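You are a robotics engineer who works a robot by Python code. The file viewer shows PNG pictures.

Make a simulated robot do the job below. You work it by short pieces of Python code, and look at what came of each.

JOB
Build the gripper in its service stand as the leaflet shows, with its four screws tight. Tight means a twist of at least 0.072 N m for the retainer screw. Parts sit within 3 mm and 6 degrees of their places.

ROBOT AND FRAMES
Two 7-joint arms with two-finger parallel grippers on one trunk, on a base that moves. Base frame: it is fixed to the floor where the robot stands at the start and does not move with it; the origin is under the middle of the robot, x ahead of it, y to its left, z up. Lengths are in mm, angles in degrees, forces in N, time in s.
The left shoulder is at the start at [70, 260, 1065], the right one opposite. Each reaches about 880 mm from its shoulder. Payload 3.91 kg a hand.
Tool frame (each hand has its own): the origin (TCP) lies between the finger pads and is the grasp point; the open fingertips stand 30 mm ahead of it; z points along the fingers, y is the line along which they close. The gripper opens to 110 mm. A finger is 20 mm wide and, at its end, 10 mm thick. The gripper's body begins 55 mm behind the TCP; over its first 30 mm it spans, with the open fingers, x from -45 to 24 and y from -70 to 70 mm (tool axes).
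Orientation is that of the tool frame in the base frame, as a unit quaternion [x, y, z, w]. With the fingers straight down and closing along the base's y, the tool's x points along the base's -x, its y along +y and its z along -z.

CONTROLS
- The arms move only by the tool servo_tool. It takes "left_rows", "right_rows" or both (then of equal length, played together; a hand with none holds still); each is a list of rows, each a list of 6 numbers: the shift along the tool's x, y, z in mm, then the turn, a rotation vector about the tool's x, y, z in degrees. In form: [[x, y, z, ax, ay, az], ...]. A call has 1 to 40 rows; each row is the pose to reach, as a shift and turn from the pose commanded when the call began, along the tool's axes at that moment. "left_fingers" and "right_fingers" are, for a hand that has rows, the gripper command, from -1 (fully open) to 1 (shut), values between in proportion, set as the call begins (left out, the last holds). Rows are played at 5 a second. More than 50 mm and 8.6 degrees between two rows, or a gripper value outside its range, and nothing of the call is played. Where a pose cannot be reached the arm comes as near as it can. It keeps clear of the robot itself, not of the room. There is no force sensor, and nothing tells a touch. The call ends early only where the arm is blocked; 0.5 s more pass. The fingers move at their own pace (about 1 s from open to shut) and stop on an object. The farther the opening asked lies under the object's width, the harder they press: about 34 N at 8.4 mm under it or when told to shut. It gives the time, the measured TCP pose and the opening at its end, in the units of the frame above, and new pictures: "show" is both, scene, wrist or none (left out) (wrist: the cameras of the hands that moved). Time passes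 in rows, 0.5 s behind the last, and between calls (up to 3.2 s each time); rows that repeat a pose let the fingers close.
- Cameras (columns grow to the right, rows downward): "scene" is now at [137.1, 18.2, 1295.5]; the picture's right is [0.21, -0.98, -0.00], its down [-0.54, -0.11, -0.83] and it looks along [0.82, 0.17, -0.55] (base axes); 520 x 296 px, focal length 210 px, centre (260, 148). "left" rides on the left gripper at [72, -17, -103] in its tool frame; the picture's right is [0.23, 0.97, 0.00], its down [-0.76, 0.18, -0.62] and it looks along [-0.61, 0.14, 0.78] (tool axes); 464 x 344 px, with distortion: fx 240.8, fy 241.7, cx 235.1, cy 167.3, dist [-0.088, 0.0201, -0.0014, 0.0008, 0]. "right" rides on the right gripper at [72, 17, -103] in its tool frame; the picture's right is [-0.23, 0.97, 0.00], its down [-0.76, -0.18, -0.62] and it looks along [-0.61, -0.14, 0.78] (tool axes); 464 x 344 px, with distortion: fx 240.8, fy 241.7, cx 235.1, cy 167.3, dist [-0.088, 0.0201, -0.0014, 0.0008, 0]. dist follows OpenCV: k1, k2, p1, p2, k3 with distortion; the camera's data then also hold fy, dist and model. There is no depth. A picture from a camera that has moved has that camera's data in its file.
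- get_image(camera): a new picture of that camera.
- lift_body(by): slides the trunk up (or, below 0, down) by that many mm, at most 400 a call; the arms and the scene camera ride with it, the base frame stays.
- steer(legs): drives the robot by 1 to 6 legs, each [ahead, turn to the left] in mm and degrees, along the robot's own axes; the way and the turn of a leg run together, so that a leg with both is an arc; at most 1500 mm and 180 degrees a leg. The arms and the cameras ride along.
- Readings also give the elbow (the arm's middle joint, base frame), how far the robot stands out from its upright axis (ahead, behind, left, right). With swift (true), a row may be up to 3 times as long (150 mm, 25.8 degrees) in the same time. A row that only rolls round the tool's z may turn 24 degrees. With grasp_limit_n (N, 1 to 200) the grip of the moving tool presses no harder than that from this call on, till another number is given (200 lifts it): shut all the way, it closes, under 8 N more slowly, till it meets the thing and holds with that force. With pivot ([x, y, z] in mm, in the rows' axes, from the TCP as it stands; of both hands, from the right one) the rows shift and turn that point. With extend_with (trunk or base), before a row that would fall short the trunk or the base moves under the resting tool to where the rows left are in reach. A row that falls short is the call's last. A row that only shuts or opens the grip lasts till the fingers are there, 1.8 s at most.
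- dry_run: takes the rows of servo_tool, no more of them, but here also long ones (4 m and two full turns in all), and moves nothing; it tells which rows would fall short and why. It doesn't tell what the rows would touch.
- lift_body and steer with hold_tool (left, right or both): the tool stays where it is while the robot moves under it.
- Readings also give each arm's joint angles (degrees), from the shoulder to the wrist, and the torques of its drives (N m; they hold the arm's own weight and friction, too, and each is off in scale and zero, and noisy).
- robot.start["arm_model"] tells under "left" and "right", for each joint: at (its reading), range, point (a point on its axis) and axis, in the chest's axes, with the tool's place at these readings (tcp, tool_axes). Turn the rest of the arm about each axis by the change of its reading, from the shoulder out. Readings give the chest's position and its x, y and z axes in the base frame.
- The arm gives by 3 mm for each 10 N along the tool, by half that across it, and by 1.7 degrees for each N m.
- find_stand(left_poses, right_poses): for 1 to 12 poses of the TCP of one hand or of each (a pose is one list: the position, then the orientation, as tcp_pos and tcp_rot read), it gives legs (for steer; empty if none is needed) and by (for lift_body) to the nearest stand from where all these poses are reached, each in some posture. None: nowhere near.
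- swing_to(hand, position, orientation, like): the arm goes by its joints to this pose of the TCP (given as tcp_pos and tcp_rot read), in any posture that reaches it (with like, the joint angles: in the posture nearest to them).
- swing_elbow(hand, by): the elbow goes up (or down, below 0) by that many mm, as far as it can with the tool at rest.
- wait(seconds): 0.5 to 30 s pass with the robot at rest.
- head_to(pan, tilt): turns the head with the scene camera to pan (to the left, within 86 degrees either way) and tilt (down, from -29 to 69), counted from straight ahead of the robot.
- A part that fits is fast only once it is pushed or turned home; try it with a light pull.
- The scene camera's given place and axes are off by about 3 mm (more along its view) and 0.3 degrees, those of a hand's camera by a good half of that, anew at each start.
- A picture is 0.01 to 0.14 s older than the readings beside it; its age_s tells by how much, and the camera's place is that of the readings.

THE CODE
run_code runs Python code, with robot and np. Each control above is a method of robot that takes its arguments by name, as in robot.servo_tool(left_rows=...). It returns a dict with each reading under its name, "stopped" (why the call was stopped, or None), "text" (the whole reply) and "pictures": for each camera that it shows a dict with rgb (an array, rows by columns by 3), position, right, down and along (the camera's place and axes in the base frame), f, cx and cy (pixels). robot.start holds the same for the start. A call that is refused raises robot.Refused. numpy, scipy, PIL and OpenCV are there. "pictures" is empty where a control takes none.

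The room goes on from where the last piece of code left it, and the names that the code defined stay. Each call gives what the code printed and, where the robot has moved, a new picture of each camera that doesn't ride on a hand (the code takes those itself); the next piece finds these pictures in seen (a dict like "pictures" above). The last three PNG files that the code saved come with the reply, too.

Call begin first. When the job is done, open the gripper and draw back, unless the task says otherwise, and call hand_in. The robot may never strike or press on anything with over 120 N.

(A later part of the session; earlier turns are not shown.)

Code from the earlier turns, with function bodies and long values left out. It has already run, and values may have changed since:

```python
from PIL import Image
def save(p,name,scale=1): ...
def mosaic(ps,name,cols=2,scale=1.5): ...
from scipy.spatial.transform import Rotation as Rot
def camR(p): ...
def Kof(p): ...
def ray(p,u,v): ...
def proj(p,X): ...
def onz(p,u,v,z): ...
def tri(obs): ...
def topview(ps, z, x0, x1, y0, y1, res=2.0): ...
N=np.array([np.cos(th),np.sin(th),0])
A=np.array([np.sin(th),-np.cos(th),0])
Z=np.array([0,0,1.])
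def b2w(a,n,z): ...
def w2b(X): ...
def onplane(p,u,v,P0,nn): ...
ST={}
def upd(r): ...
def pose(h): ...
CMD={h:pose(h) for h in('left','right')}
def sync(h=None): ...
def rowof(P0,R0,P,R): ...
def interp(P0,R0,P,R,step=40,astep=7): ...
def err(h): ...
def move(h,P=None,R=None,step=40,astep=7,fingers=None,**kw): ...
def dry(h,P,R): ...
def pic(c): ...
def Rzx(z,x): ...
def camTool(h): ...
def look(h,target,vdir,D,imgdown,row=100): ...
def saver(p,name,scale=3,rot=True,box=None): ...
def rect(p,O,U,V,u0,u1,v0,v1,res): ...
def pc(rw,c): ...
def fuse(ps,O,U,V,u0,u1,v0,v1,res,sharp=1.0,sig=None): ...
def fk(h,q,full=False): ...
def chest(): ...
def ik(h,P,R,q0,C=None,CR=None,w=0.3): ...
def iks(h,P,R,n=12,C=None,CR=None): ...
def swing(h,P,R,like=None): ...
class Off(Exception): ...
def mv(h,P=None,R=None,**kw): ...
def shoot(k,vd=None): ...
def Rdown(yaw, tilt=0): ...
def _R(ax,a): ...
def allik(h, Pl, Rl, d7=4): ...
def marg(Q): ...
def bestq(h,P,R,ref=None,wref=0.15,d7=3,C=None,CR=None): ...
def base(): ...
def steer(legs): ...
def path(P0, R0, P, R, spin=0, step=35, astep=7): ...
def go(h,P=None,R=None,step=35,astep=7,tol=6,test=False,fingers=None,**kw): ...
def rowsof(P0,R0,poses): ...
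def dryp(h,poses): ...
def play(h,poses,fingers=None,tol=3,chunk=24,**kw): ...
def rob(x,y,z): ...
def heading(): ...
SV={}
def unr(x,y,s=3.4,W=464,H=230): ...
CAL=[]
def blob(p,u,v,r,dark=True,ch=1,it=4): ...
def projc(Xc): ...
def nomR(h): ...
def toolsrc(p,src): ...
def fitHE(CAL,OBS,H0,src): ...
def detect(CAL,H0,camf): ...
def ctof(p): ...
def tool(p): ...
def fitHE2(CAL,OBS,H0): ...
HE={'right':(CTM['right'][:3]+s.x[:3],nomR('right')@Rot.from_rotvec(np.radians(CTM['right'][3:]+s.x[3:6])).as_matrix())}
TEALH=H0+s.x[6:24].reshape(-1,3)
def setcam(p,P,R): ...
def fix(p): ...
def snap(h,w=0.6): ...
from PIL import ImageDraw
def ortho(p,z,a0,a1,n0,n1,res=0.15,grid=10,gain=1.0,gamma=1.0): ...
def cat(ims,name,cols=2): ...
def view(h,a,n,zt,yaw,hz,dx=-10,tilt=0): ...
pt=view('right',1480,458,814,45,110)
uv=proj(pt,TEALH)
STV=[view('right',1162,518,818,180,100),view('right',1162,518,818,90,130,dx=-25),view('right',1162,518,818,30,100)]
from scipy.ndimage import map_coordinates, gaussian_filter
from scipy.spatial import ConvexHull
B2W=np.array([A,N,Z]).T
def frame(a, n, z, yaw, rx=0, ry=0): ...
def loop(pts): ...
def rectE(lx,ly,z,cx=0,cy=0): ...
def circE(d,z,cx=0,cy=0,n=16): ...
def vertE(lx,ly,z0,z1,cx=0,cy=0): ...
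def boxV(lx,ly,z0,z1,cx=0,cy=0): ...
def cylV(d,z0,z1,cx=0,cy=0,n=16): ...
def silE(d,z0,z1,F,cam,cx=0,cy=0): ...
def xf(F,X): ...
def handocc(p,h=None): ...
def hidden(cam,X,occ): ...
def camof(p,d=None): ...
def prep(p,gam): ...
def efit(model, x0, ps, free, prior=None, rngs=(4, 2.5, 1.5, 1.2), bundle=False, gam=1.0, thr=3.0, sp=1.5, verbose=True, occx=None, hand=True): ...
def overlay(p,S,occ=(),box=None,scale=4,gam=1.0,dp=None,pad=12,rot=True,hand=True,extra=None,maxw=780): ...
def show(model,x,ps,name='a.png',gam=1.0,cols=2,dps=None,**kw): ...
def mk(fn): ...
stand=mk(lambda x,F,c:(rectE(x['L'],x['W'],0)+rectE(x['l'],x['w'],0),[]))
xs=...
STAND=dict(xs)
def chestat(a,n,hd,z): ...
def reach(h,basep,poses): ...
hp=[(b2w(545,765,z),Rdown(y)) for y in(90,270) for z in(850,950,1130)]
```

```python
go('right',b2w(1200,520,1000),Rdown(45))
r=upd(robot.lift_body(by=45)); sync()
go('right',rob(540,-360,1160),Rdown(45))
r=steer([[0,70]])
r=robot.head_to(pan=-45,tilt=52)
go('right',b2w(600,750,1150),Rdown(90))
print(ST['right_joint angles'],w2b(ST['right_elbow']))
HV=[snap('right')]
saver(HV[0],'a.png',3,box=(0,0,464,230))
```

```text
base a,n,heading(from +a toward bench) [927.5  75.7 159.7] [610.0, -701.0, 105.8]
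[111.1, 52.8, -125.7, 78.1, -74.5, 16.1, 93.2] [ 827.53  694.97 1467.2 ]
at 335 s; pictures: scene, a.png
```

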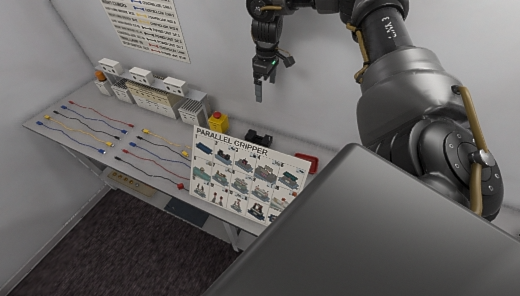

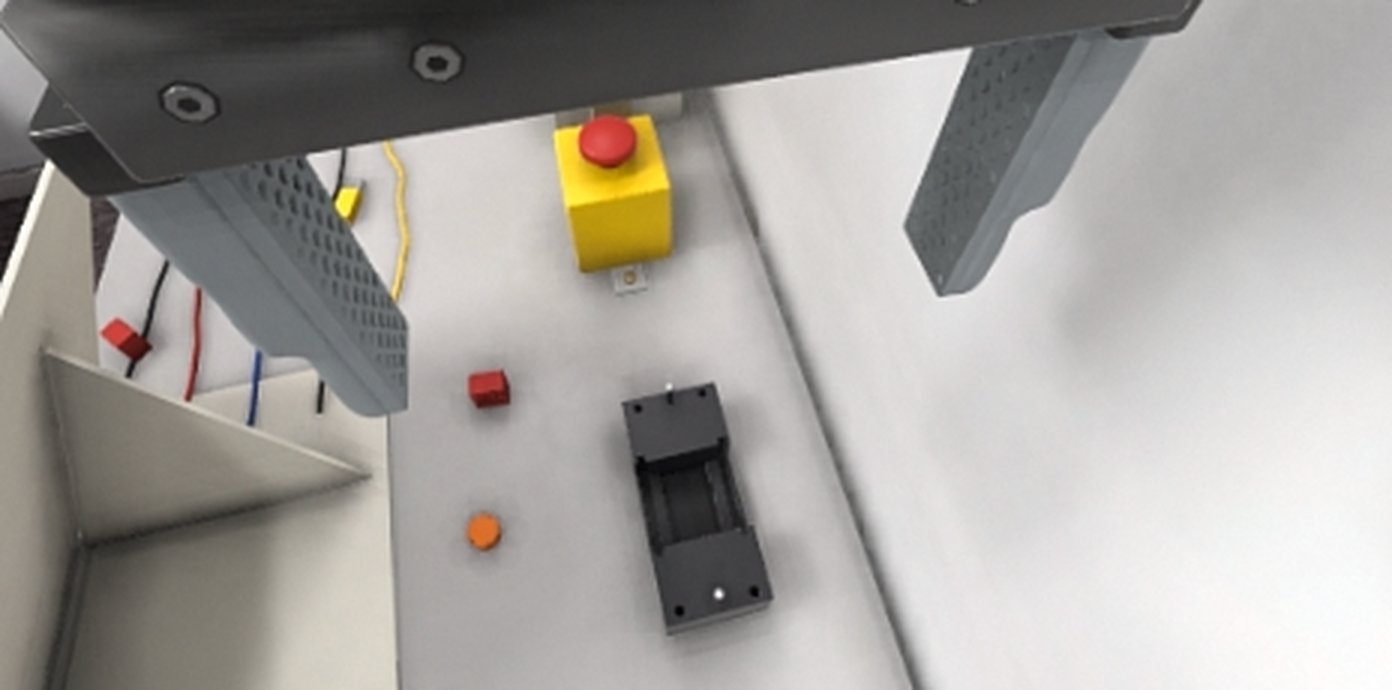

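```python
p=HV[0]
for nm,(x,y,z) in dict(h1=(623,403,836),h2=(714,383,836),h3=(773,600,836),h4=(668,628,836),edge1=(912,688,800),edge2=(745,215,800),cap=(484,530,812),pad1=(489,385,822),pad2=(118,330,822),estop=(608,138,890),foot=(398,600,802)).items():
    print(nm,w2b(onz(p,*unr(x,y,3),z)))
go('right',b2w(570,735,1010),Rdown(90),fingers=0.0-0.6); HV.append(snap('right'))
saver(HV[1],'a.png',3,box=(0,0,464,230)); print(ST['right_joint angles'],w2b(ST['right_elbow']),ST['right_width'])
```

```text
h1 [500.49 737.29 836.  ]
h2 [500.35 794.11 836.  ]
h3 [624.33 794.49 836.  ]
h4 [624.6  738.38 836.  ]
edge1 [679.85 859.9  800.  ]
edge2 [356.57 857.2  800.  ]
cap [549.31 644.75 812.  ]
pad1 [464.53 655.89 822.  ]
pad2 [370.69 401.55 822.  ]
estop [335.07 759.51 890.  ]
foot [574.8  591.58 802.  ]
[91.7, 46.3, -122.7, 68.3, -60.9, 12.2, 94.5] [ 778.65  680.12 1383.6 ] 88.0
at 337 s; pictures: scene, a.png
```

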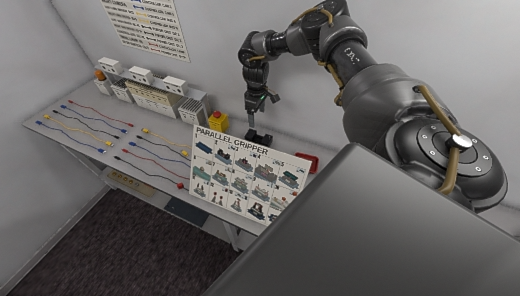

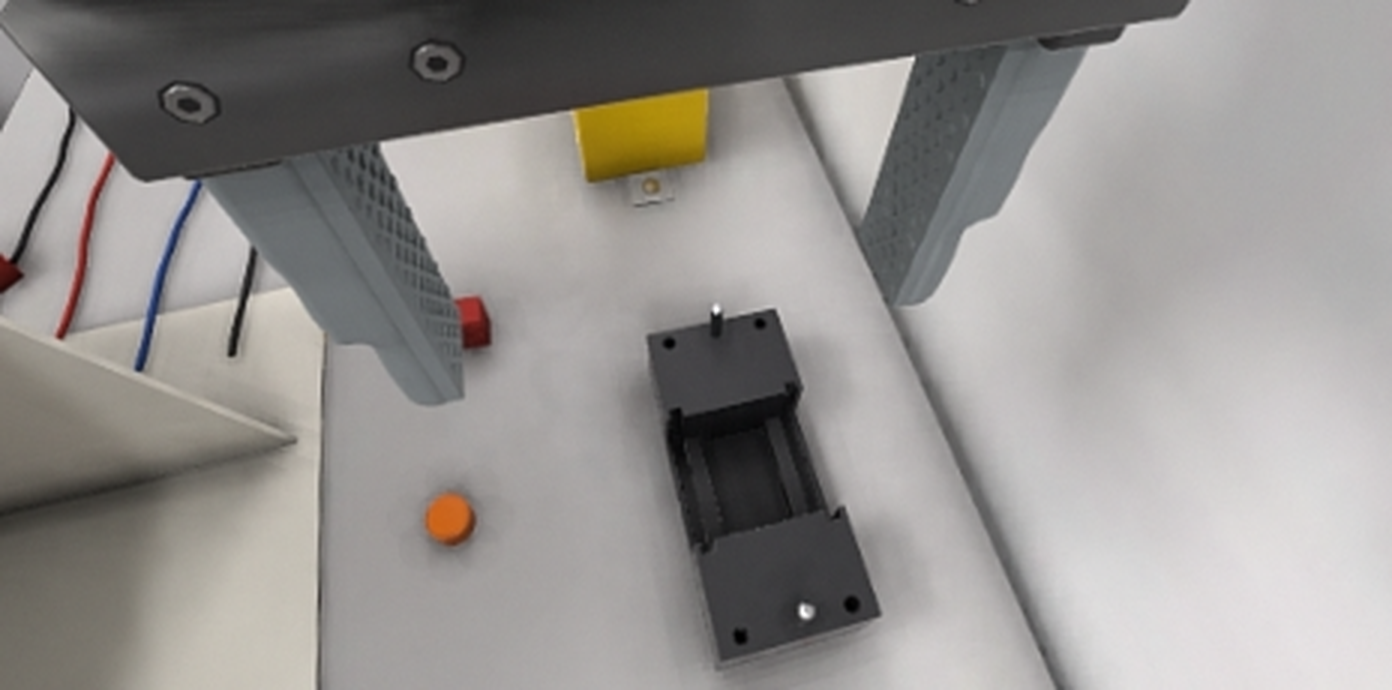

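```python
go('right',b2w(600,755,930),Rdown(90)); HV.append(snap('right'))
go('right',b2w(500,750,930),Rdown(90)); HV.append(snap('right'))
def housing_fn(x,F,c):
    L,W,H,g=x['L'],x['W'],x['H'],x['g']; E=[]; O=[]
    for s in(-1,1):
        E+=[((s*g,-W/2,H),(s*L/2,-W/2,H)),((s*L/2,-W/2,H),(s*L/2,W/2,H)),((s*L/2,W/2,H),(s*g,W/2,H)),((s*x['g2'],-20,H),(s*x['g2'],20,H))]
        for t in(-1,1): E+=circE(x['dh'],H,s*56,t*20,12)
        O+=[boxV(L/2-g,W,0,H,cx=s*(L/2+g)/2),cylV(5,H,H+22,s*56,0,8)]
    E+=rectE(L,W,0)+vertE(L,W,0,H); O+=[boxV(L,W,0,10)]
    return E,O
housing=mk(housing_fn)
xh=efit(housing,dict(a=562.5,n=766,z=800,yaw=0.3,L=124,W=58,H=36,g=25,g2=21,dh=4.5),HV[1:],['a','n','yaw','L','W','H','g2','dh'],bundle=True,gam=0.6)
show(housing,xh,HV[2:],gam=0.5,dps=efit.dp[1:])
```

```text
n 909 med px 0.09 a=562.78±0.31 n=764.85±0.30 yaw=0.26±0.08 L=124.09±0.28 W=57.81±0.15 H=37.62±0.44 g2=23.68±0.10 dh=4.82±0.20
at 340 s; pictures: scene, a.png
```

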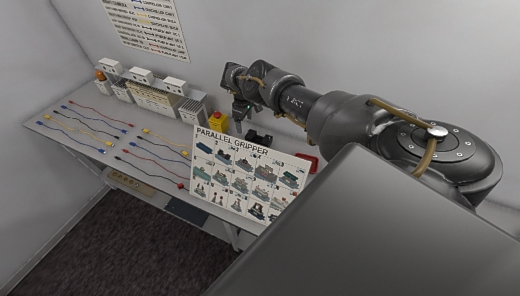

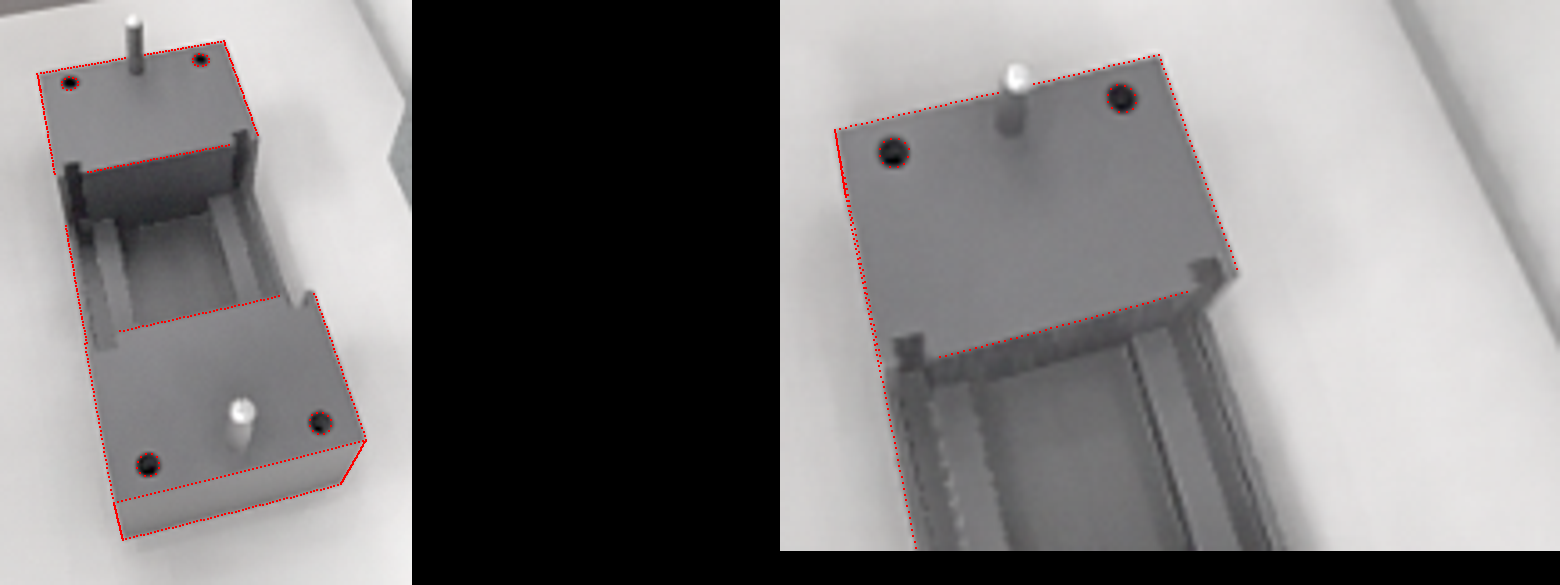

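```python
def rel(p,P,R):
    Pt,Rt=p['T']; Pc,Rc=p['cmd']
    return np.array(P)+(Pc-Pt), (Rc@Rt.T)@R
def fcmd(w): return float(np.clip(1-2*w/110,-1,1))
def grip(h,w,lim=None,n=2):
    kw={} if lim is None else dict(grasp_limit_n=lim)
    r=play(h,[CMD[h]]*n,fcmd(w),tol=15,**kw); upd(robot.wait(seconds=0.6)); return ST[h+'_width']
def F_(x): return frame(x['a'],x['n'],x['z'],x['yaw'],x.get('rx',0),x.get('ry',0))
def graspT(x,off,yaw): return xf(F_(x),off), Rdown(x['yaw']+yaw)
xh.update(L=124,W=58,H=37.8,g2=23.7,dh=4.7,z=800)
P,R=graspT(xh,[-38,0,46],90)
go('right',P+[0,0,50],R,fingers=fcmd(76)); p=snap('right')
x1=efit(housing,xh,[p],['a','n','yaw'],gam=0.6)
P,R=rel(p,*graspT(x1,[-38,0,46],90))
go('right',P,R,step=15); p2=snap('right')
x2=efit(housing,x1,[p2],['a','n','yaw','z'],gam=0.6)
print('tool in part',F_(x2)[1].T@(p2['T'][0]-F_(x2)[0]),err('right'))
saver(p2,'a.png',3,box=(0,0,464,230))
```

```text
n 219 med px 0.15 a=563.02±0.06 n=764.72±0.09 yaw=0.17±0.12
NOT REACHED: right hand would fall short: row 2, 3, 4 (row 2: joint 3 at its end (1 is at the shoulder); short by 13.0 mm and 0.0 degrees; the last pose is in reach with the trunk moved by -150.0 mm; with extend_with the robot looks for a place from which the rows are in reach)
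Traceback (most recent call last):
  File "code46", line 16, in <module>
    go('right',P,R,step=15); p2=snap('right')
    ~~^^^^^^^^^^^^^^^^^^^^^
  File "code30", line 22, in go
    if 'every row' not in t[:30]: print('NOT REACHED:',t); raise Off()
                                                           ^^^^^^^^^^^
Off
at 342 s; pictures: scene
```

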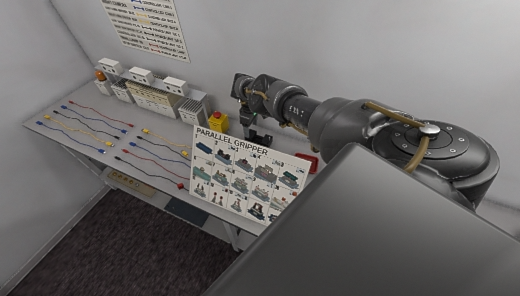

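```python
print(ST['right_joint angles'],w2b(ST['right_elbow']),ST['chest position'])
go('right',CMD['right'][0]+[0,0,90])
def lift(by):
    r=upd(robot.lift_body(by=float(by)))
    if r['stopped']: print('STOP',r['stopped'])
    upd(robot.wait(seconds=0.5)); sync(); print('chest z',ST['chest position'][2])
go('left',CMD['left'][0]+[0,0,20])
lift(-80)
P,R=graspT(xh,[-38,0,46],90)
go('right',P+[0,0,50],R); p=snap('right')
print(ST['right_joint angles'],w2b(ST['right_elbow']))
x1=efit(housing,xh,[p],['a','n','yaw'],gam=0.6)
P,R=rel(p,*graspT(x1,[-38,0,46],90))
go('right',P,R,step=15); p2=snap('right')
x2=efit(housing,x1,[p2],['a','n','yaw','z'],gam=0.6)
print('tool in part',F_(x2)[1].T@(p2['T'][0]-F_(x2)[0]),err('right'))
saver(p2,'a.png',3,box=(0,0,464,230))
```

```text
[69.8, 22.6, -143.0, 17.0, -40.2, 44.4, 95.1] [ 691.49  577.51 1243.9 ] [610.0, -701.3, 1391.7]
chest z 1312.5
[82.6, 32.8, -124.8, 37.6, -59.2, 25.2, 82.9] [ 711.32  629.33 1249.8 ]
n 222 med px 0.34 a=563.10±0.08 n=764.52±0.10 yaw=0.09±0.13
n 287 med px 0.09 a=562.12±0.06 n=764.47±0.06 yaw=0.37±0.07 z=798.69±0.12
tool in part [-37.49   0.36  45.73] (array([-2.37,  0.36, -2.37]), array([-0.04,  0.33,  0.46]))
at 349 s; pictures: scene, a.png
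```

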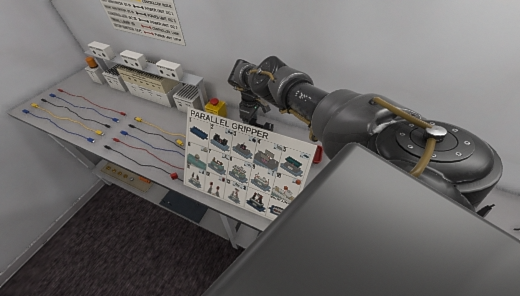

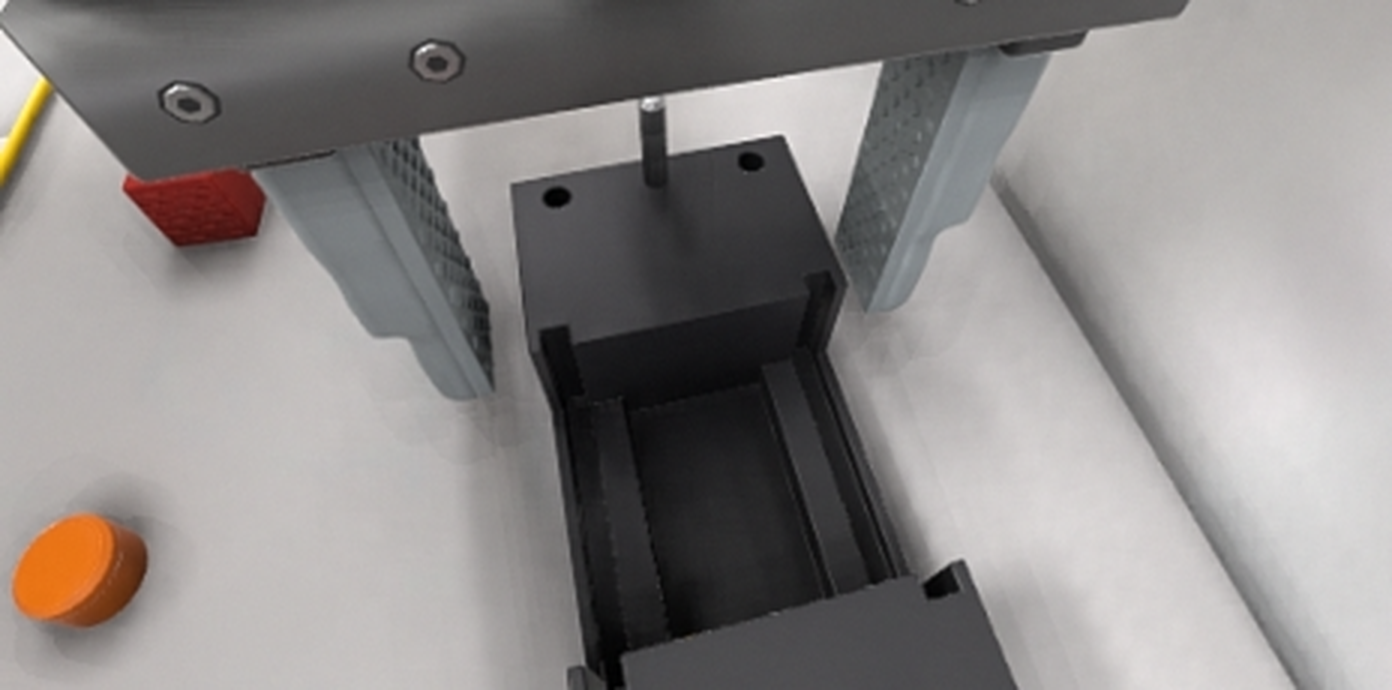

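```python
HV.append(p2)
def inhand(x,p):
    F=F_(x); P,R=p['T']; return R.T@(F[0]-P), R.T@F[1]
def xof(G,p,x):
    P,R=p['T']; O=P+R@G[0]; M=B2W.T@R@G[1]; e=Rot.from_matrix(M).as_euler('xyz',degrees=True)
    y=dict(x); b=w2b(O); y.update(a=b[0],n=b[1],z=b[2],rx=e[0],ry=e[1],yaw=e[2]); return y
def pr(G): return np.round(G[0],2), np.round(Rot.from_matrix(G[1]@np.diag([1,-1,-1.])).as_euler('xyz',degrees=True),2)
print('width',grip('right',0,200))
p3=snap('right'); x3=efit(housing,dict(x2,rx=0,ry=0),[p3],['a','n','z','yaw','rx','ry'],gam=0.6); G=inhand(x3,p3); print(pr(G))
go('right',CMD['right'][0]+[0,0,40],step=10); p4=snap('right',1.5)
x4=efit(housing,xof(G,p4,x3),[p4],['a','n','z','yaw','rx','ry'],gam=0.6); G=inhand(x4,p4); print(pr(G),ST['right_width'])
show(housing,x4,[p4],gam=0.5)
```

```text
width 57.5
n 234 med px 0.08 a=562.08±0.28 n=763.72±0.21 z=798.39±0.37 yaw=0.35±0.15 rx=-0.37±0.41 ry=0.20±0.32
(array([37.77,  0.4 , 45.81]), array([-0.13,  0.13, -0.12]))
n 233 med px 0.09 a=562.64±0.28 n=765.39±0.21 z=840.26±0.37 yaw=0.25±0.16 rx=-0.32±0.40 ry=0.20±0.32
(array([37.86,  0.43, 45.69]), array([-0.07,  0.2 , -0.07])) 57.5
at 354 s; pictures: scene, a.png
```

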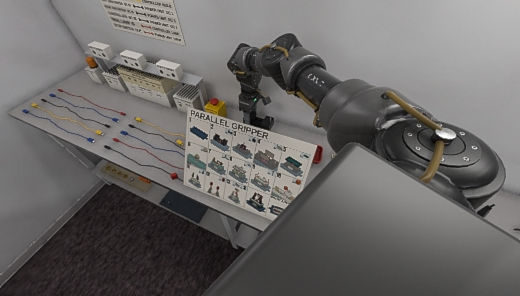

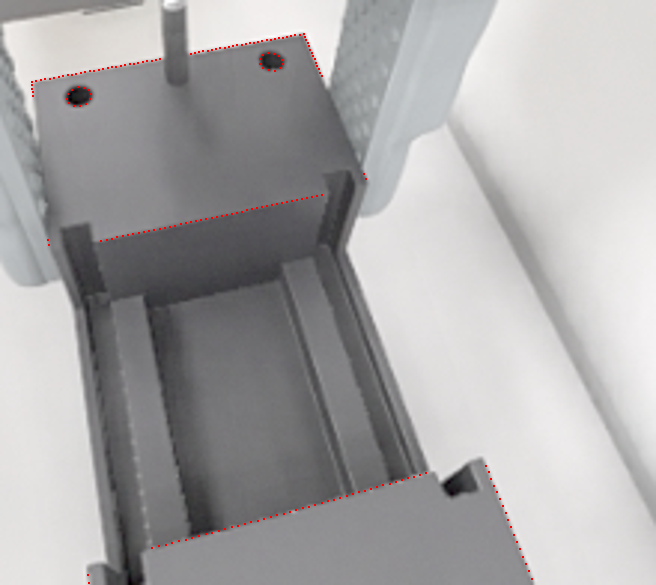

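```python
go('right',b2w(540,735,1000)); lift(80)
go('right',b2w(560,700,1170))
go('right',rob(540,-360,1170))
r=steer([[0,90-base()[2]]])
r=robot.head_to(pan=-25,tilt=55)
lift(-50)
def toolfor(G,F):
    R=F[1]@G[1].T; return F[0]-R@G[0],R
xt=dict(a=STAND['a'],n=STAND['n'],z=860,yaw=STAND['yaw'])
P,R=toolfor(G,F_(xt))
go('right',P+[0,0,80],R); go('right',P,R); p=snap('right')
print(ST['right_joint angles'])
x5=efit(housing,xof(G,p,x3),[p],['a','n','z','yaw','rx','ry'],gam=0.6); print(pr(inhand(x5,p)))
occ=housing(x5,p)[1]
s5=efit(stand,STAND,[p],['a','n','yaw','z'],occx=occ,prior=dict(z=0.5))
S=np.concatenate([housing(x5,p)[0],stand(s5,p)[0]]); cat([overlay(p,S,occ,scale=3.3,box=(0,0,464,230),gam=0.7)],'a.png')
```

```text
chest z 1391.4
base a,n,heading(from +a toward bench) [927.8  76.7  90.2] [613.2, -704.1, 36.6]
chest z 1343.0
[86.7, 21.6, -125.7, 107.2, -54.9, -13.3, 81.8]
n 232 med px 0.10 a=1148.74±0.31 n=514.54±0.22 z=859.65±0.42 yaw=0.72±0.18 rx=0.11±0.44 ry=0.04±0.34
(array([38.09,  0.49, 45.46]), array([-0.01,  0.2 , -0.03]))
n 135 med px 0.07 a=1145.22±30.00 n=514.36±0.27 yaw=0.48±0.19 z=817.54±0.24
at 372 s; pictures: scene, a.png
```

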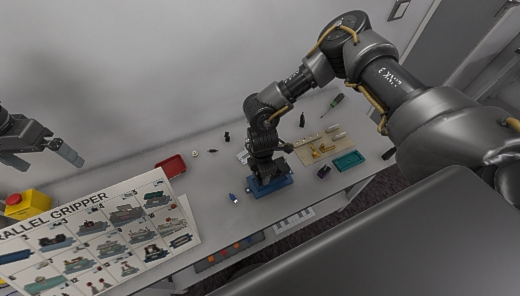

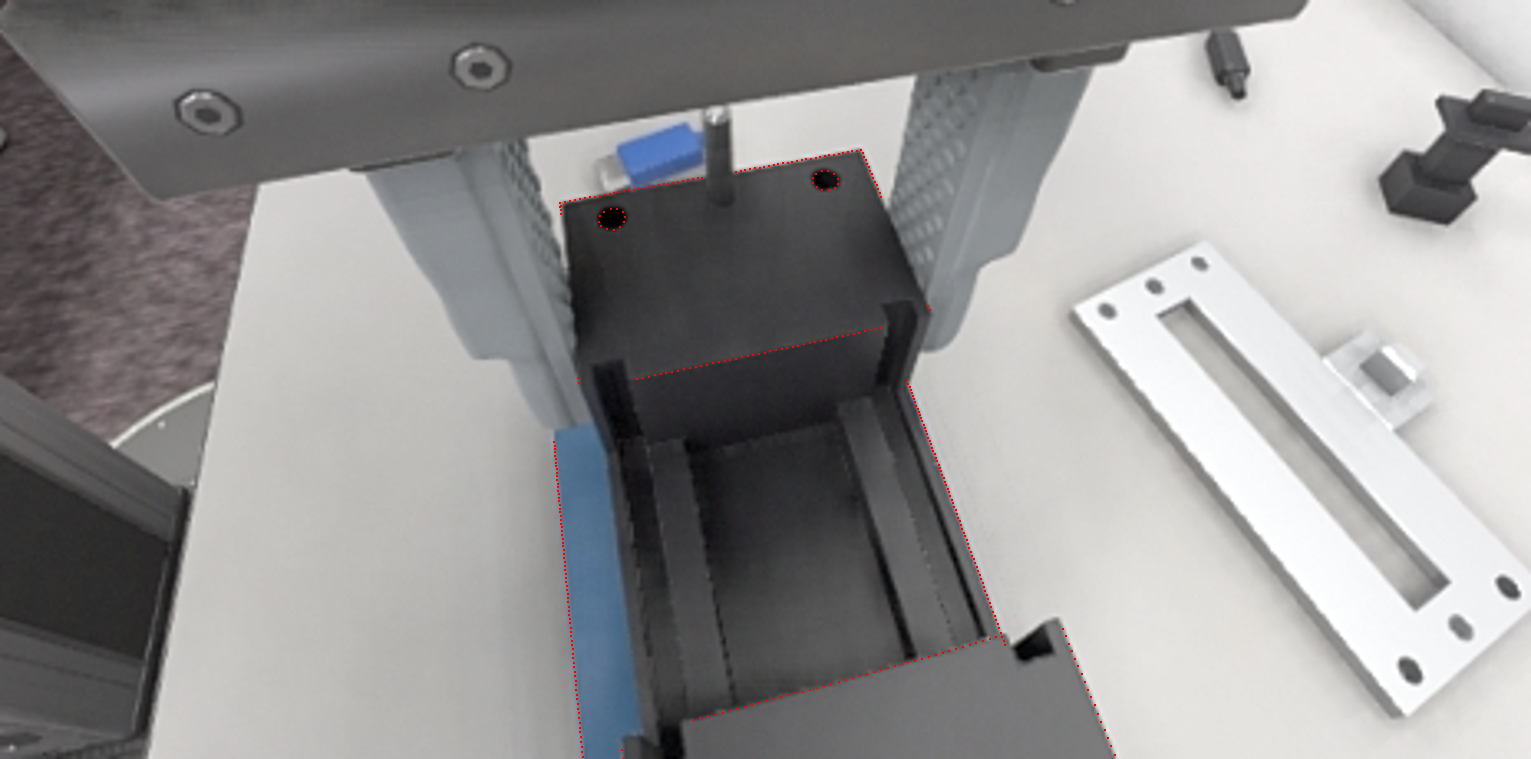

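```python
def fingerE(p):
    w=p['w']/2; E=[]
    for s in(-1,1):
        E+=rectE(20,10,30,0,s*(w+5))+vertE(20,10,-30,30,0,s*(w+5))
    return xf(p['T'],E)
ims=[]
for q in(p2,STV[0]):
    w=q['w']/2
    for s in(-1,1):
        u=proj(q,xf(q['T'],[0,s*(w+5),18]))[0].astype(int)
        ims.append(overlay(q,fingerE(q),box=(u[0]-35,u[1]-35,u[0]+35,u[1]+35),scale=5.5,hand=False))
cat(ims,'a.png',4)
```

```text
at 372 s; pictures: a.png
```

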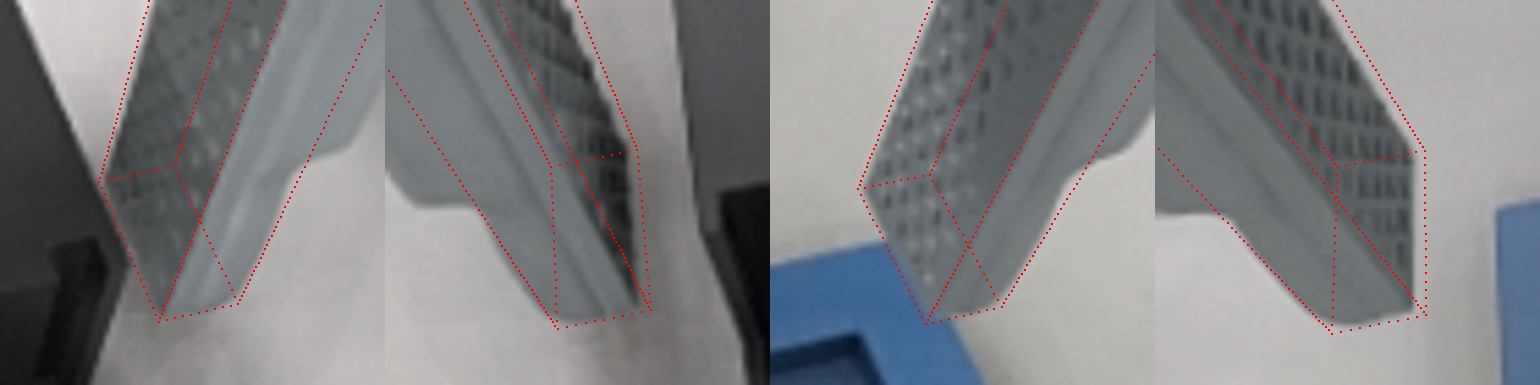

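```python
HE['right']=(HE['right'][0]+[0,-0.4,0],HE['right'][1])
for q in CAL+STV+HV+list(SV.values())+[p,p4]: fix(q)
def handocc(p,h=None):
    F=p['T']; w=p['w']/2; o=[]
    for s in(-1,1):
        o.append(xf(F,boxV(21,11,5,30.5,0,s*(w+5.2))))
        o.append(xf(F,[(x,s*y,z) for x in(-11,11) for y,z in[(w-0.2,13),(w+11,13),(w+17.5,7),(w+22,-55),(w-0.2,-55)]]))
    o.append(xf(F,boxV(71,150,-85,-53,cx=-9)))
    return o
STAND=efit(stand,STAND,STV,['a','n','z','yaw','L','W','l','w'],bundle=True,rngs=(2,1.5,1))
x5=efit(housing,xof(G,p,x3),[p],['a','n','z','yaw','rx','ry'],gam=0.6); G=inhand(x5,p); print(pr(G))
def hover(p,G,xtarget,dz=0,off=(0,0)):
    F=F_(xtarget); F=(xf(F,[off[0],off[1],dz]),F[1]); return rel(p,*toolfor(G,F))
def dif(x,xr):
    Fr=F_(xr); F=F_(x); return np.round(Fr[1].T@(F[0]-Fr[0]),2), np.round(Rot.from_matrix(Fr[1].T@F[1]).as_euler('xyz',degrees=True),2)
go('right',*hover(p,G,STAND,8,(18,-12)),step=12); p=snap('right',1)
xq=xof(G,p,x5); occ=housing(xq,p)[1]
s5=efit(stand,STAND,[p],['a','n','yaw','z'],occx=occ,prior=dict(z=0.5)); print(dif(xq,s5))
S=np.concatenate([housing(xq,p)[0],stand(s5,p)[0]]); o1=overlay(p,S,occ,scale=3.3,box=(110,0,345,230),gam=0.7)
go('right',*hover(p,G,s5,5),step=8); p=snap('right',1)
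xq=xof(G,p,x5); occ=housing(xq,p)[1]
s5=efit(stand,STAND,[p],['a','n','yaw','z'],occx=occ,prior=dict(z=0.5)); print(dif(xq,s5))
S=np.concatenate([housing(xq,p)[0],stand(s5,p)[0]]); cat([o1,overlay(p,S,occ,scale=3.3,box=(110,0,345,230),gam=0.7)],'a.png')
```

```text
n 1670 med px 0.14 a=1145.26±0.36 n=514.93±0.28 z=817.94±1.14 yaw=0.48±0.06 L=159.21±0.85 W=92.87±0.48 l=125.68±0.67 w=59.72±0.31
n 240 med px 0.11 a=1148.70±0.31 n=514.99±0.22 z=859.61±0.42 yaw=0.69±0.18 rx=0.13±0.44 ry=0.07±0.34
(array([38.06,  0.03, 45.51]), array([0.01, 0.17, 0.  ]))
n 233 med px 0.06 a=1146.36±0.46 n=514.95±0.06 yaw=0.47±0.10 z=818.22±0.16
(array([ 16.34, -12.14,   7.82]), array([-0.07, -0.18, -0.16]))
n 171 med px 0.06 a=1145.27±30.00 n=514.06±0.26 yaw=0.49±0.13 z=817.77±0.16
(array([ 0.47, -0.71,  5.62]), array([-0.14, -0.18, -0.17]))
at 377 s; pictures: scene, a.png
```

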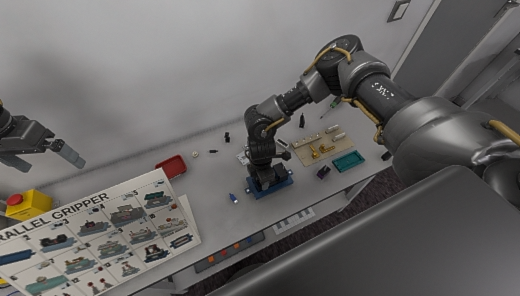

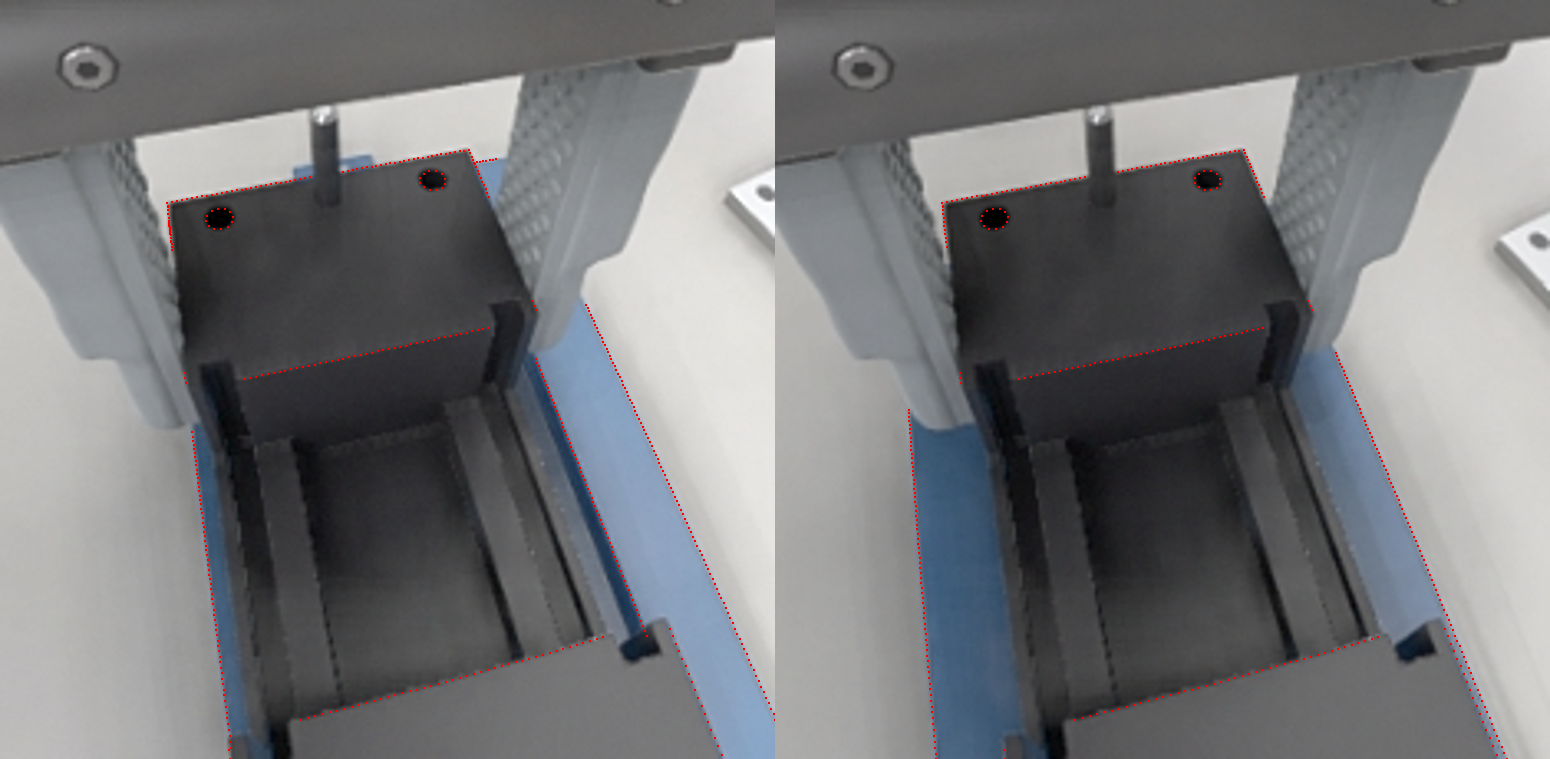

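```python
def meas1():
    global p,xq,s5
    p=snap('right',0.8); xq=efit(housing,xof(G,p,x5),[p],['a','n','z','yaw','rx','ry'],gam=0.6,verbose=False,rngs=(2,1.2)); occ=housing(xq,p)[1]
    s5=efit(stand,STAND,[p],['a','n','yaw','z'],occx=occ,prior=dict(z=0.5,a=0.3),verbose=False); print(dif(xq,s5),'read-cmd',np.round(w2b(p['T'][0]-p['cmd'][0]),1),ST['right_joint torques'])
def nudge(h,da=0,dn=0,dz=0,dyaw=0,step=3,tol=12,**kw):
    P,R=CMD[h]; return move(h,P+b2w(da,dn,dz),Rot.from_euler('z',dyaw,degrees=True).as_matrix()@R,step=step,tol=tol,**kw)
nudge('right',-0.1,0.7,-3,0.15); meas1()
nudge('right',dz=-1.5); meas1()
```

```text
(array([0.4 , 0.2 , 2.88]), array([-0.16,  0.13,  0.46])) read-cmd [ 2.3 -0.7  1.4] [23.55, 0.16, 4.99, 2.32, -0.14, -0.03, 0.01]
(array([0.69, 0.45, 1.12]), array([-0.13,  0.15,  0.44])) read-cmd [ 2.6 -0.6  0.9] [23.44, 0.22, 4.9, 2.49, -0.08, 0.01, 0.04]
at 379 s; pictures: scene
```

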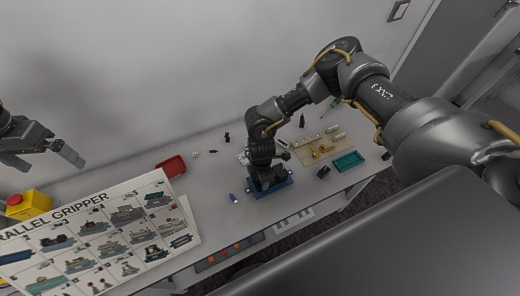

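```python
print(dif(xof(G,p,x5),s5))
nudge('right',-0.5,-0.2,0,-0.1); meas1(); print(dif(xof(G,p,x5),s5))
nudge('right',dz=-4,step=1.5); meas1(); print(dif(xof(G,p,x5),s5))
```

```text
(array([1.04, 0.33, 1.61]), array([-0.04, -0.07,  0.29]))
(array([0.7 , 0.44, 1.11]), array([-0.14,  0.14,  0.45])) read-cmd [ 3.1 -0.4  0.8] [23.17, -0.29, 4.58, 2.5, -0.06, 0.0, 0.09]
(array([1.04, 0.33, 1.58]), array([-0.04, -0.07,  0.3 ]))
(array([ 0.68,  0.94, -1.29]), array([-0.32, -0.29,  0.36])) read-cmd [ 2.7 -0.1  1.7] [22.2, -0.06, 4.51, 2.23, 0.01, -0.07, 0.02]
(array([ 1.04,  0.81, -0.78]), array([-0.21, -0.54,  0.18]))
at 382 s; pictures: scene
```

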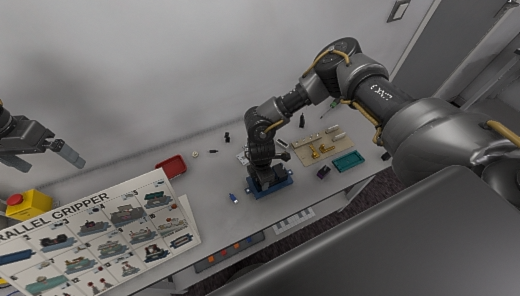

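```python
def dither(h,P=None,R=None,amp=2.0,zamp=None,ramp=0.5,**kw):
    P=CMD[h][0] if P is None else P; R=CMD[h][1] if R is None else R
    zamp=amp if zamp is None else zamp; ps=[]
    n=12
    for i in range(n):
        k=(1-i/n); t=i*2*np.pi/4
        d=k*np.array([amp*np.cos(t),amp*np.sin(t),zamp*np.cos(t+0.8)])
        ps.append((P+d,Rot.from_rotvec(np.radians(k*ramp*np.array([0,0,np.sin(t+0.4)]))).as_matrix()@R))
    ps.append((P,R))
    return play(h,ps,tol=12,**kw)
nudge('right',dz=7); meas1()
for i in range(2):
    dither('right'); meas1()
nudge('right',5,5,3); nudge('right',-5,-5,-3); meas1(); dither('right'); meas1()
nudge('right',-5,-5,3); nudge('right',5,5,-3); meas1(); dither('right'); meas1()
```

```text
(array([-0.25,  0.4 ,  4.38]), array([-0.23,  0.28,  0.62])) read-cmd [ 2.3 -0.1  1. ] [23.39, -0.26, 5.14, 2.38, -0.1, -0.07, -0.06]
(array([0.03, 0.13, 2.82]), array([-0.18,  0.54,  0.37])) read-cmd [ 2.8 -0.5 -0.1] [23.15, -0.31, 5.14, 1.72, -0.13, -0.09, 0.05]
(array([-1.19, -0.08,  3.46]), array([-0.17,  0.44,  0.07])) read-cmd [ 1.5 -0.8  1.1] [23.77, 0.7, 5.36, 2.14, -0.09, 0.01, -0.01]
(array([-0.74,  0.7 ,  3.41]), array([-0.55,  0.47,  0.51])) read-cmd [ 2.  -0.8  0.3] [23.36, 0.14, 5.56, 2.21, -0.1, -0.04, -0.01]
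(array([0.44, 1.03, 3.51]), array([-0.28,  0.21,  0.56])) read-cmd [ 3.  -0.5  0.3] [23.33, -0.03, 5.37, 2.3, -0.05, 0.02, -0.01]
(array([-0.93, -0.35,  3.62]), array([-0.17,  0.21,  0.46])) read-cmd [ 1.6 -1.1  1.1] [23.48, 0.13, 4.61, 2.47, -0.13, 0.01, 0.05]
(array([-0.45,  0.09,  3.2 ]), array([-0.35,  0.5 , -0.11])) read-cmd [ 2.3 -1.   0.5] [22.79, 0.28, 5.52, 3.01, -0.17, -0.08, 0.11]
at 404 s; pictures: scene
```

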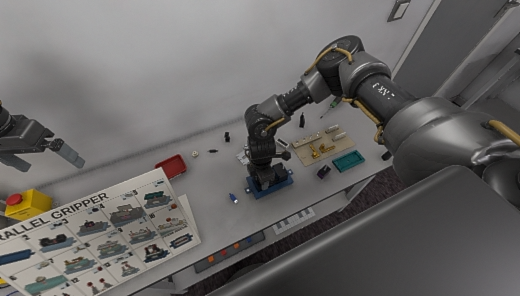

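```python
PH=CMD['right']
nudge('right',dz=40,step=15)
RV=[]
for da,dn in [(10,70),(-25,20),(40,-10)]:
    nudge('right',da,dn,0,step=25); RV.append(snap('right',0.8))
cat([ortho(q,804,1040,1240,620,760,0.26,grid=20) for q in RV[:2]]+[Image.fromarray(q['rgb'][:230][::-1,::-1].copy()).resize((770,382)) for q in RV[:2]],'a.png')
```

```text
at 410 s; pictures: scene, a.png
```

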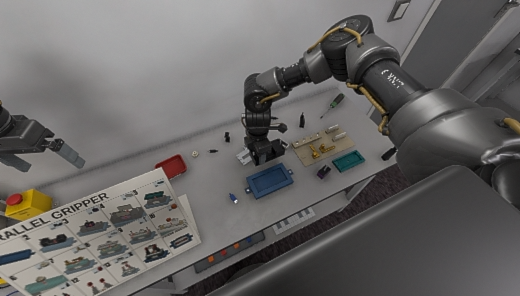

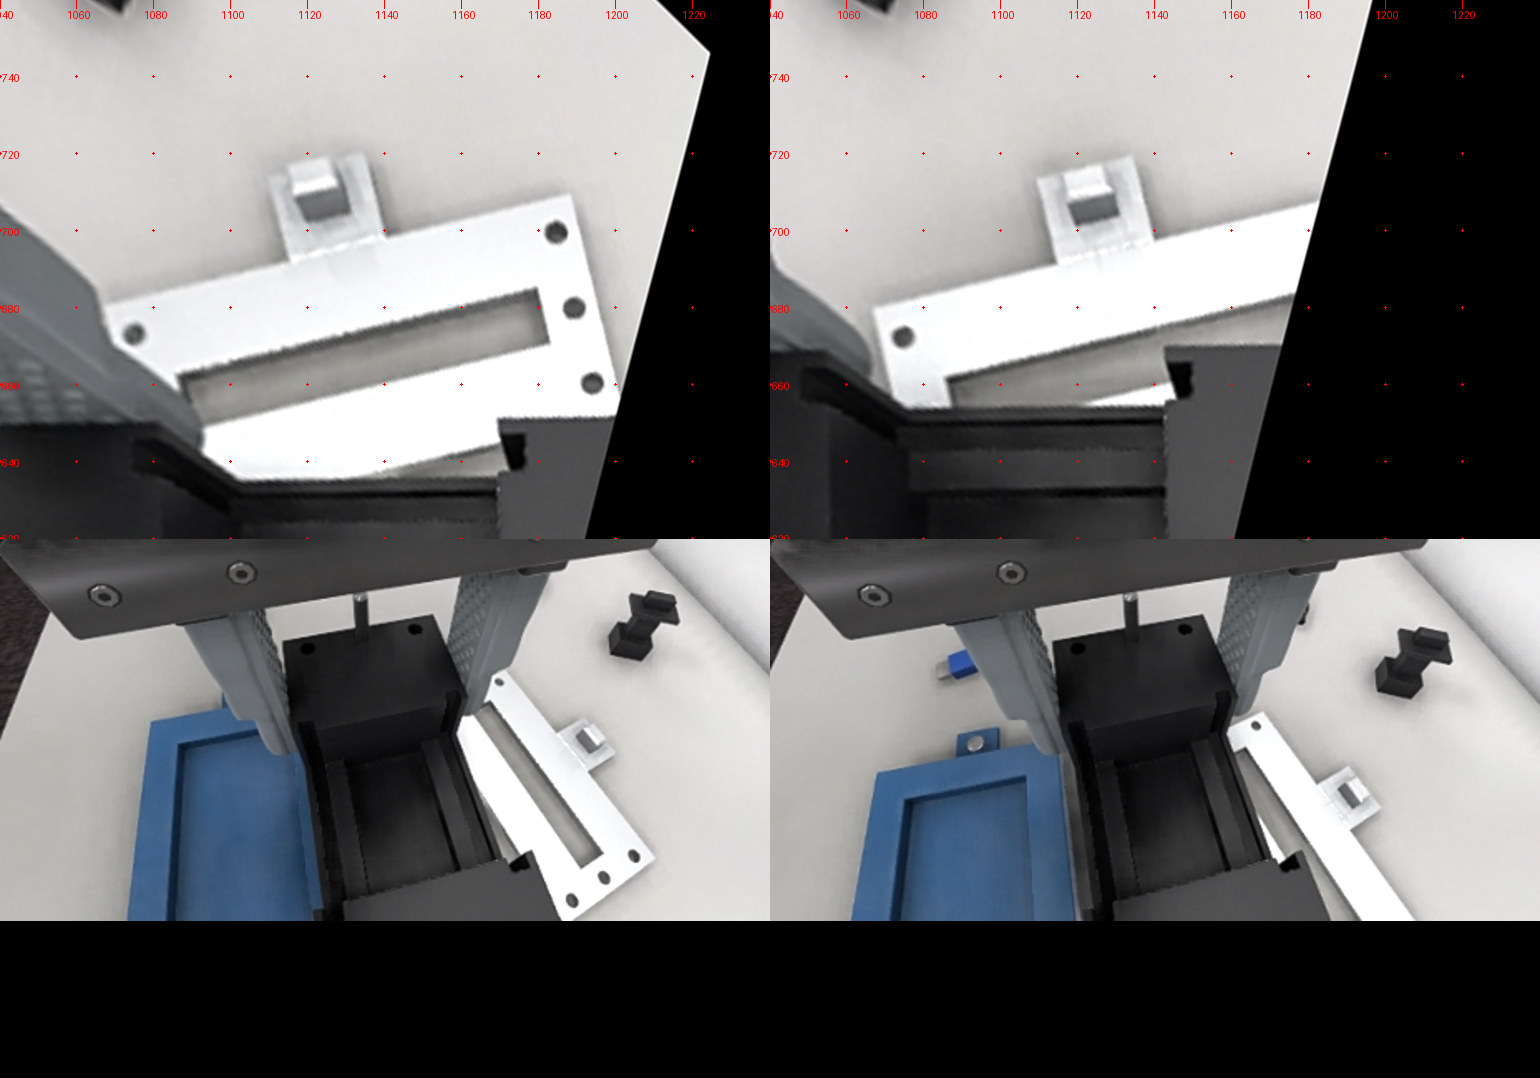

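```python
def ret_fn(x,F,c):
    H=x['H']; E=rectE(x['sl'],x['sw'],H)
    E+=[((-62,-29,H),(62,-29,H)),((62,-29,H),(62,29,H)),((-62,-29,H),(-62,29,H)),((-62,29,H),(-14,29,H)),((14,29,H),(62,29,H))]
    for s in(-1,1):
        for t in(-1,0,1): E+=circE(x['dh'],H,s*56,t*20,12)
    return E,[]
ret=mk(ret_fn)
def multi(*ms):
    # ms: (model,x) fixed parts; the free part is given last as (model,None)
    def model(x,p):
        S=[];O=[]
        for m,xx in ms:
            s,o=m(x if xx is None else xx,p); 
            if len(s): S.append(np.array(s))
            O+=list(o)
        return np.concatenate(S),O
    return model
def heldocc(p): return housing(xof(G,p,x5),p)[1]
def withocc(m,fo): return lambda x,p:(m(x,p)[0],list(m(x,p)[1])+fo(p))
RET=efit(withocc(multi((stand,STAND),(ret,None)),heldocc),dict(a=1134.6,n=666.5,z=800,yaw=13.6,H=805.0-800,sl=96,sw=15,dh=5.6),RV+STV[1:2],['a','n','yaw','H','sl','sw','dh'],bundle=True,rngs=(2.5,1.5,1.2))
print(efit.dp)
def loc(p,parts,occ=None,gam=1.0,rngs=(2.5,1.5,1.2),verbose=True):
    fix(p)
    efit(multi(*parts),{},[p],[],bundle=True,occx=occ,gam=gam,rngs=rngs,verbose=False)
    d=efit.dp[0]; C,Rc=camof(p,d); cp,cR=HE[p['h']]; R=Rc@cR.T; setcam(p,C-R@cp,R)
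    if verbose: print('loc n',efit.n,'med %.2f'%efit.med,np.round(w2b(d[:3]),2),np.round(d[3:],2))
    return p
WORLD=[(stand,STAND),(ret,RET)]
go('right',PH[0]+[0,0,20],PH[1]); go('right',*PH,step=8)
def meas2():
    global p,xq
    p=snap('right',0.8); loc(p,WORLD,heldocc(p))
    xq=efit(housing,xof(G,p,x5),[p],['a','n','z','yaw','rx','ry'],gam=0.6,verbose=False,rngs=(2,1.2)); print(dif(xq,STAND),dif(xof(G,p,x5),STAND),np.round(w2b(p['T'][0]-p['cmd'][0]),1))
meas2()
cat([overlay(p,*withocc(multi(*WORLD,(housing,xq)),lambda p:[])({},p),scale=3.3,box=(0,0,464,230),gam=0.7)],'a.png')
```

```text
n 2254 med px 0.07 a=1134.39±0.16 n=665.13±0.19 yaw=13.57±0.07 H=5.58±0.40 sl=95.97±0.27 sw=14.89±0.09 dh=5.71±0.16
[[-0.53 -0.   -0.52 -0.    0.04  0.01]
 [-0.29 -0.31 -0.17  0.01 -0.05  0.06]
 [-0.09 -0.45  0.47 -0.03  0.02 -0.01]
 [ 0.21  0.24 -0.61 -0.01  0.   -0.01]]
loc n 638 med 0.09 [-0.19 -0.64 -0.39] [0.01 0.01 0.02]
(array([-1.38,  0.05,  3.65]), array([0.07, 0.28, 0.36])) (array([-1.16, -0.03,  3.99]), array([0.09, 0.16, 0.29])) [ 1.1 -1.2 -0.3]
at 413 s; pictures: scene, a.png
```

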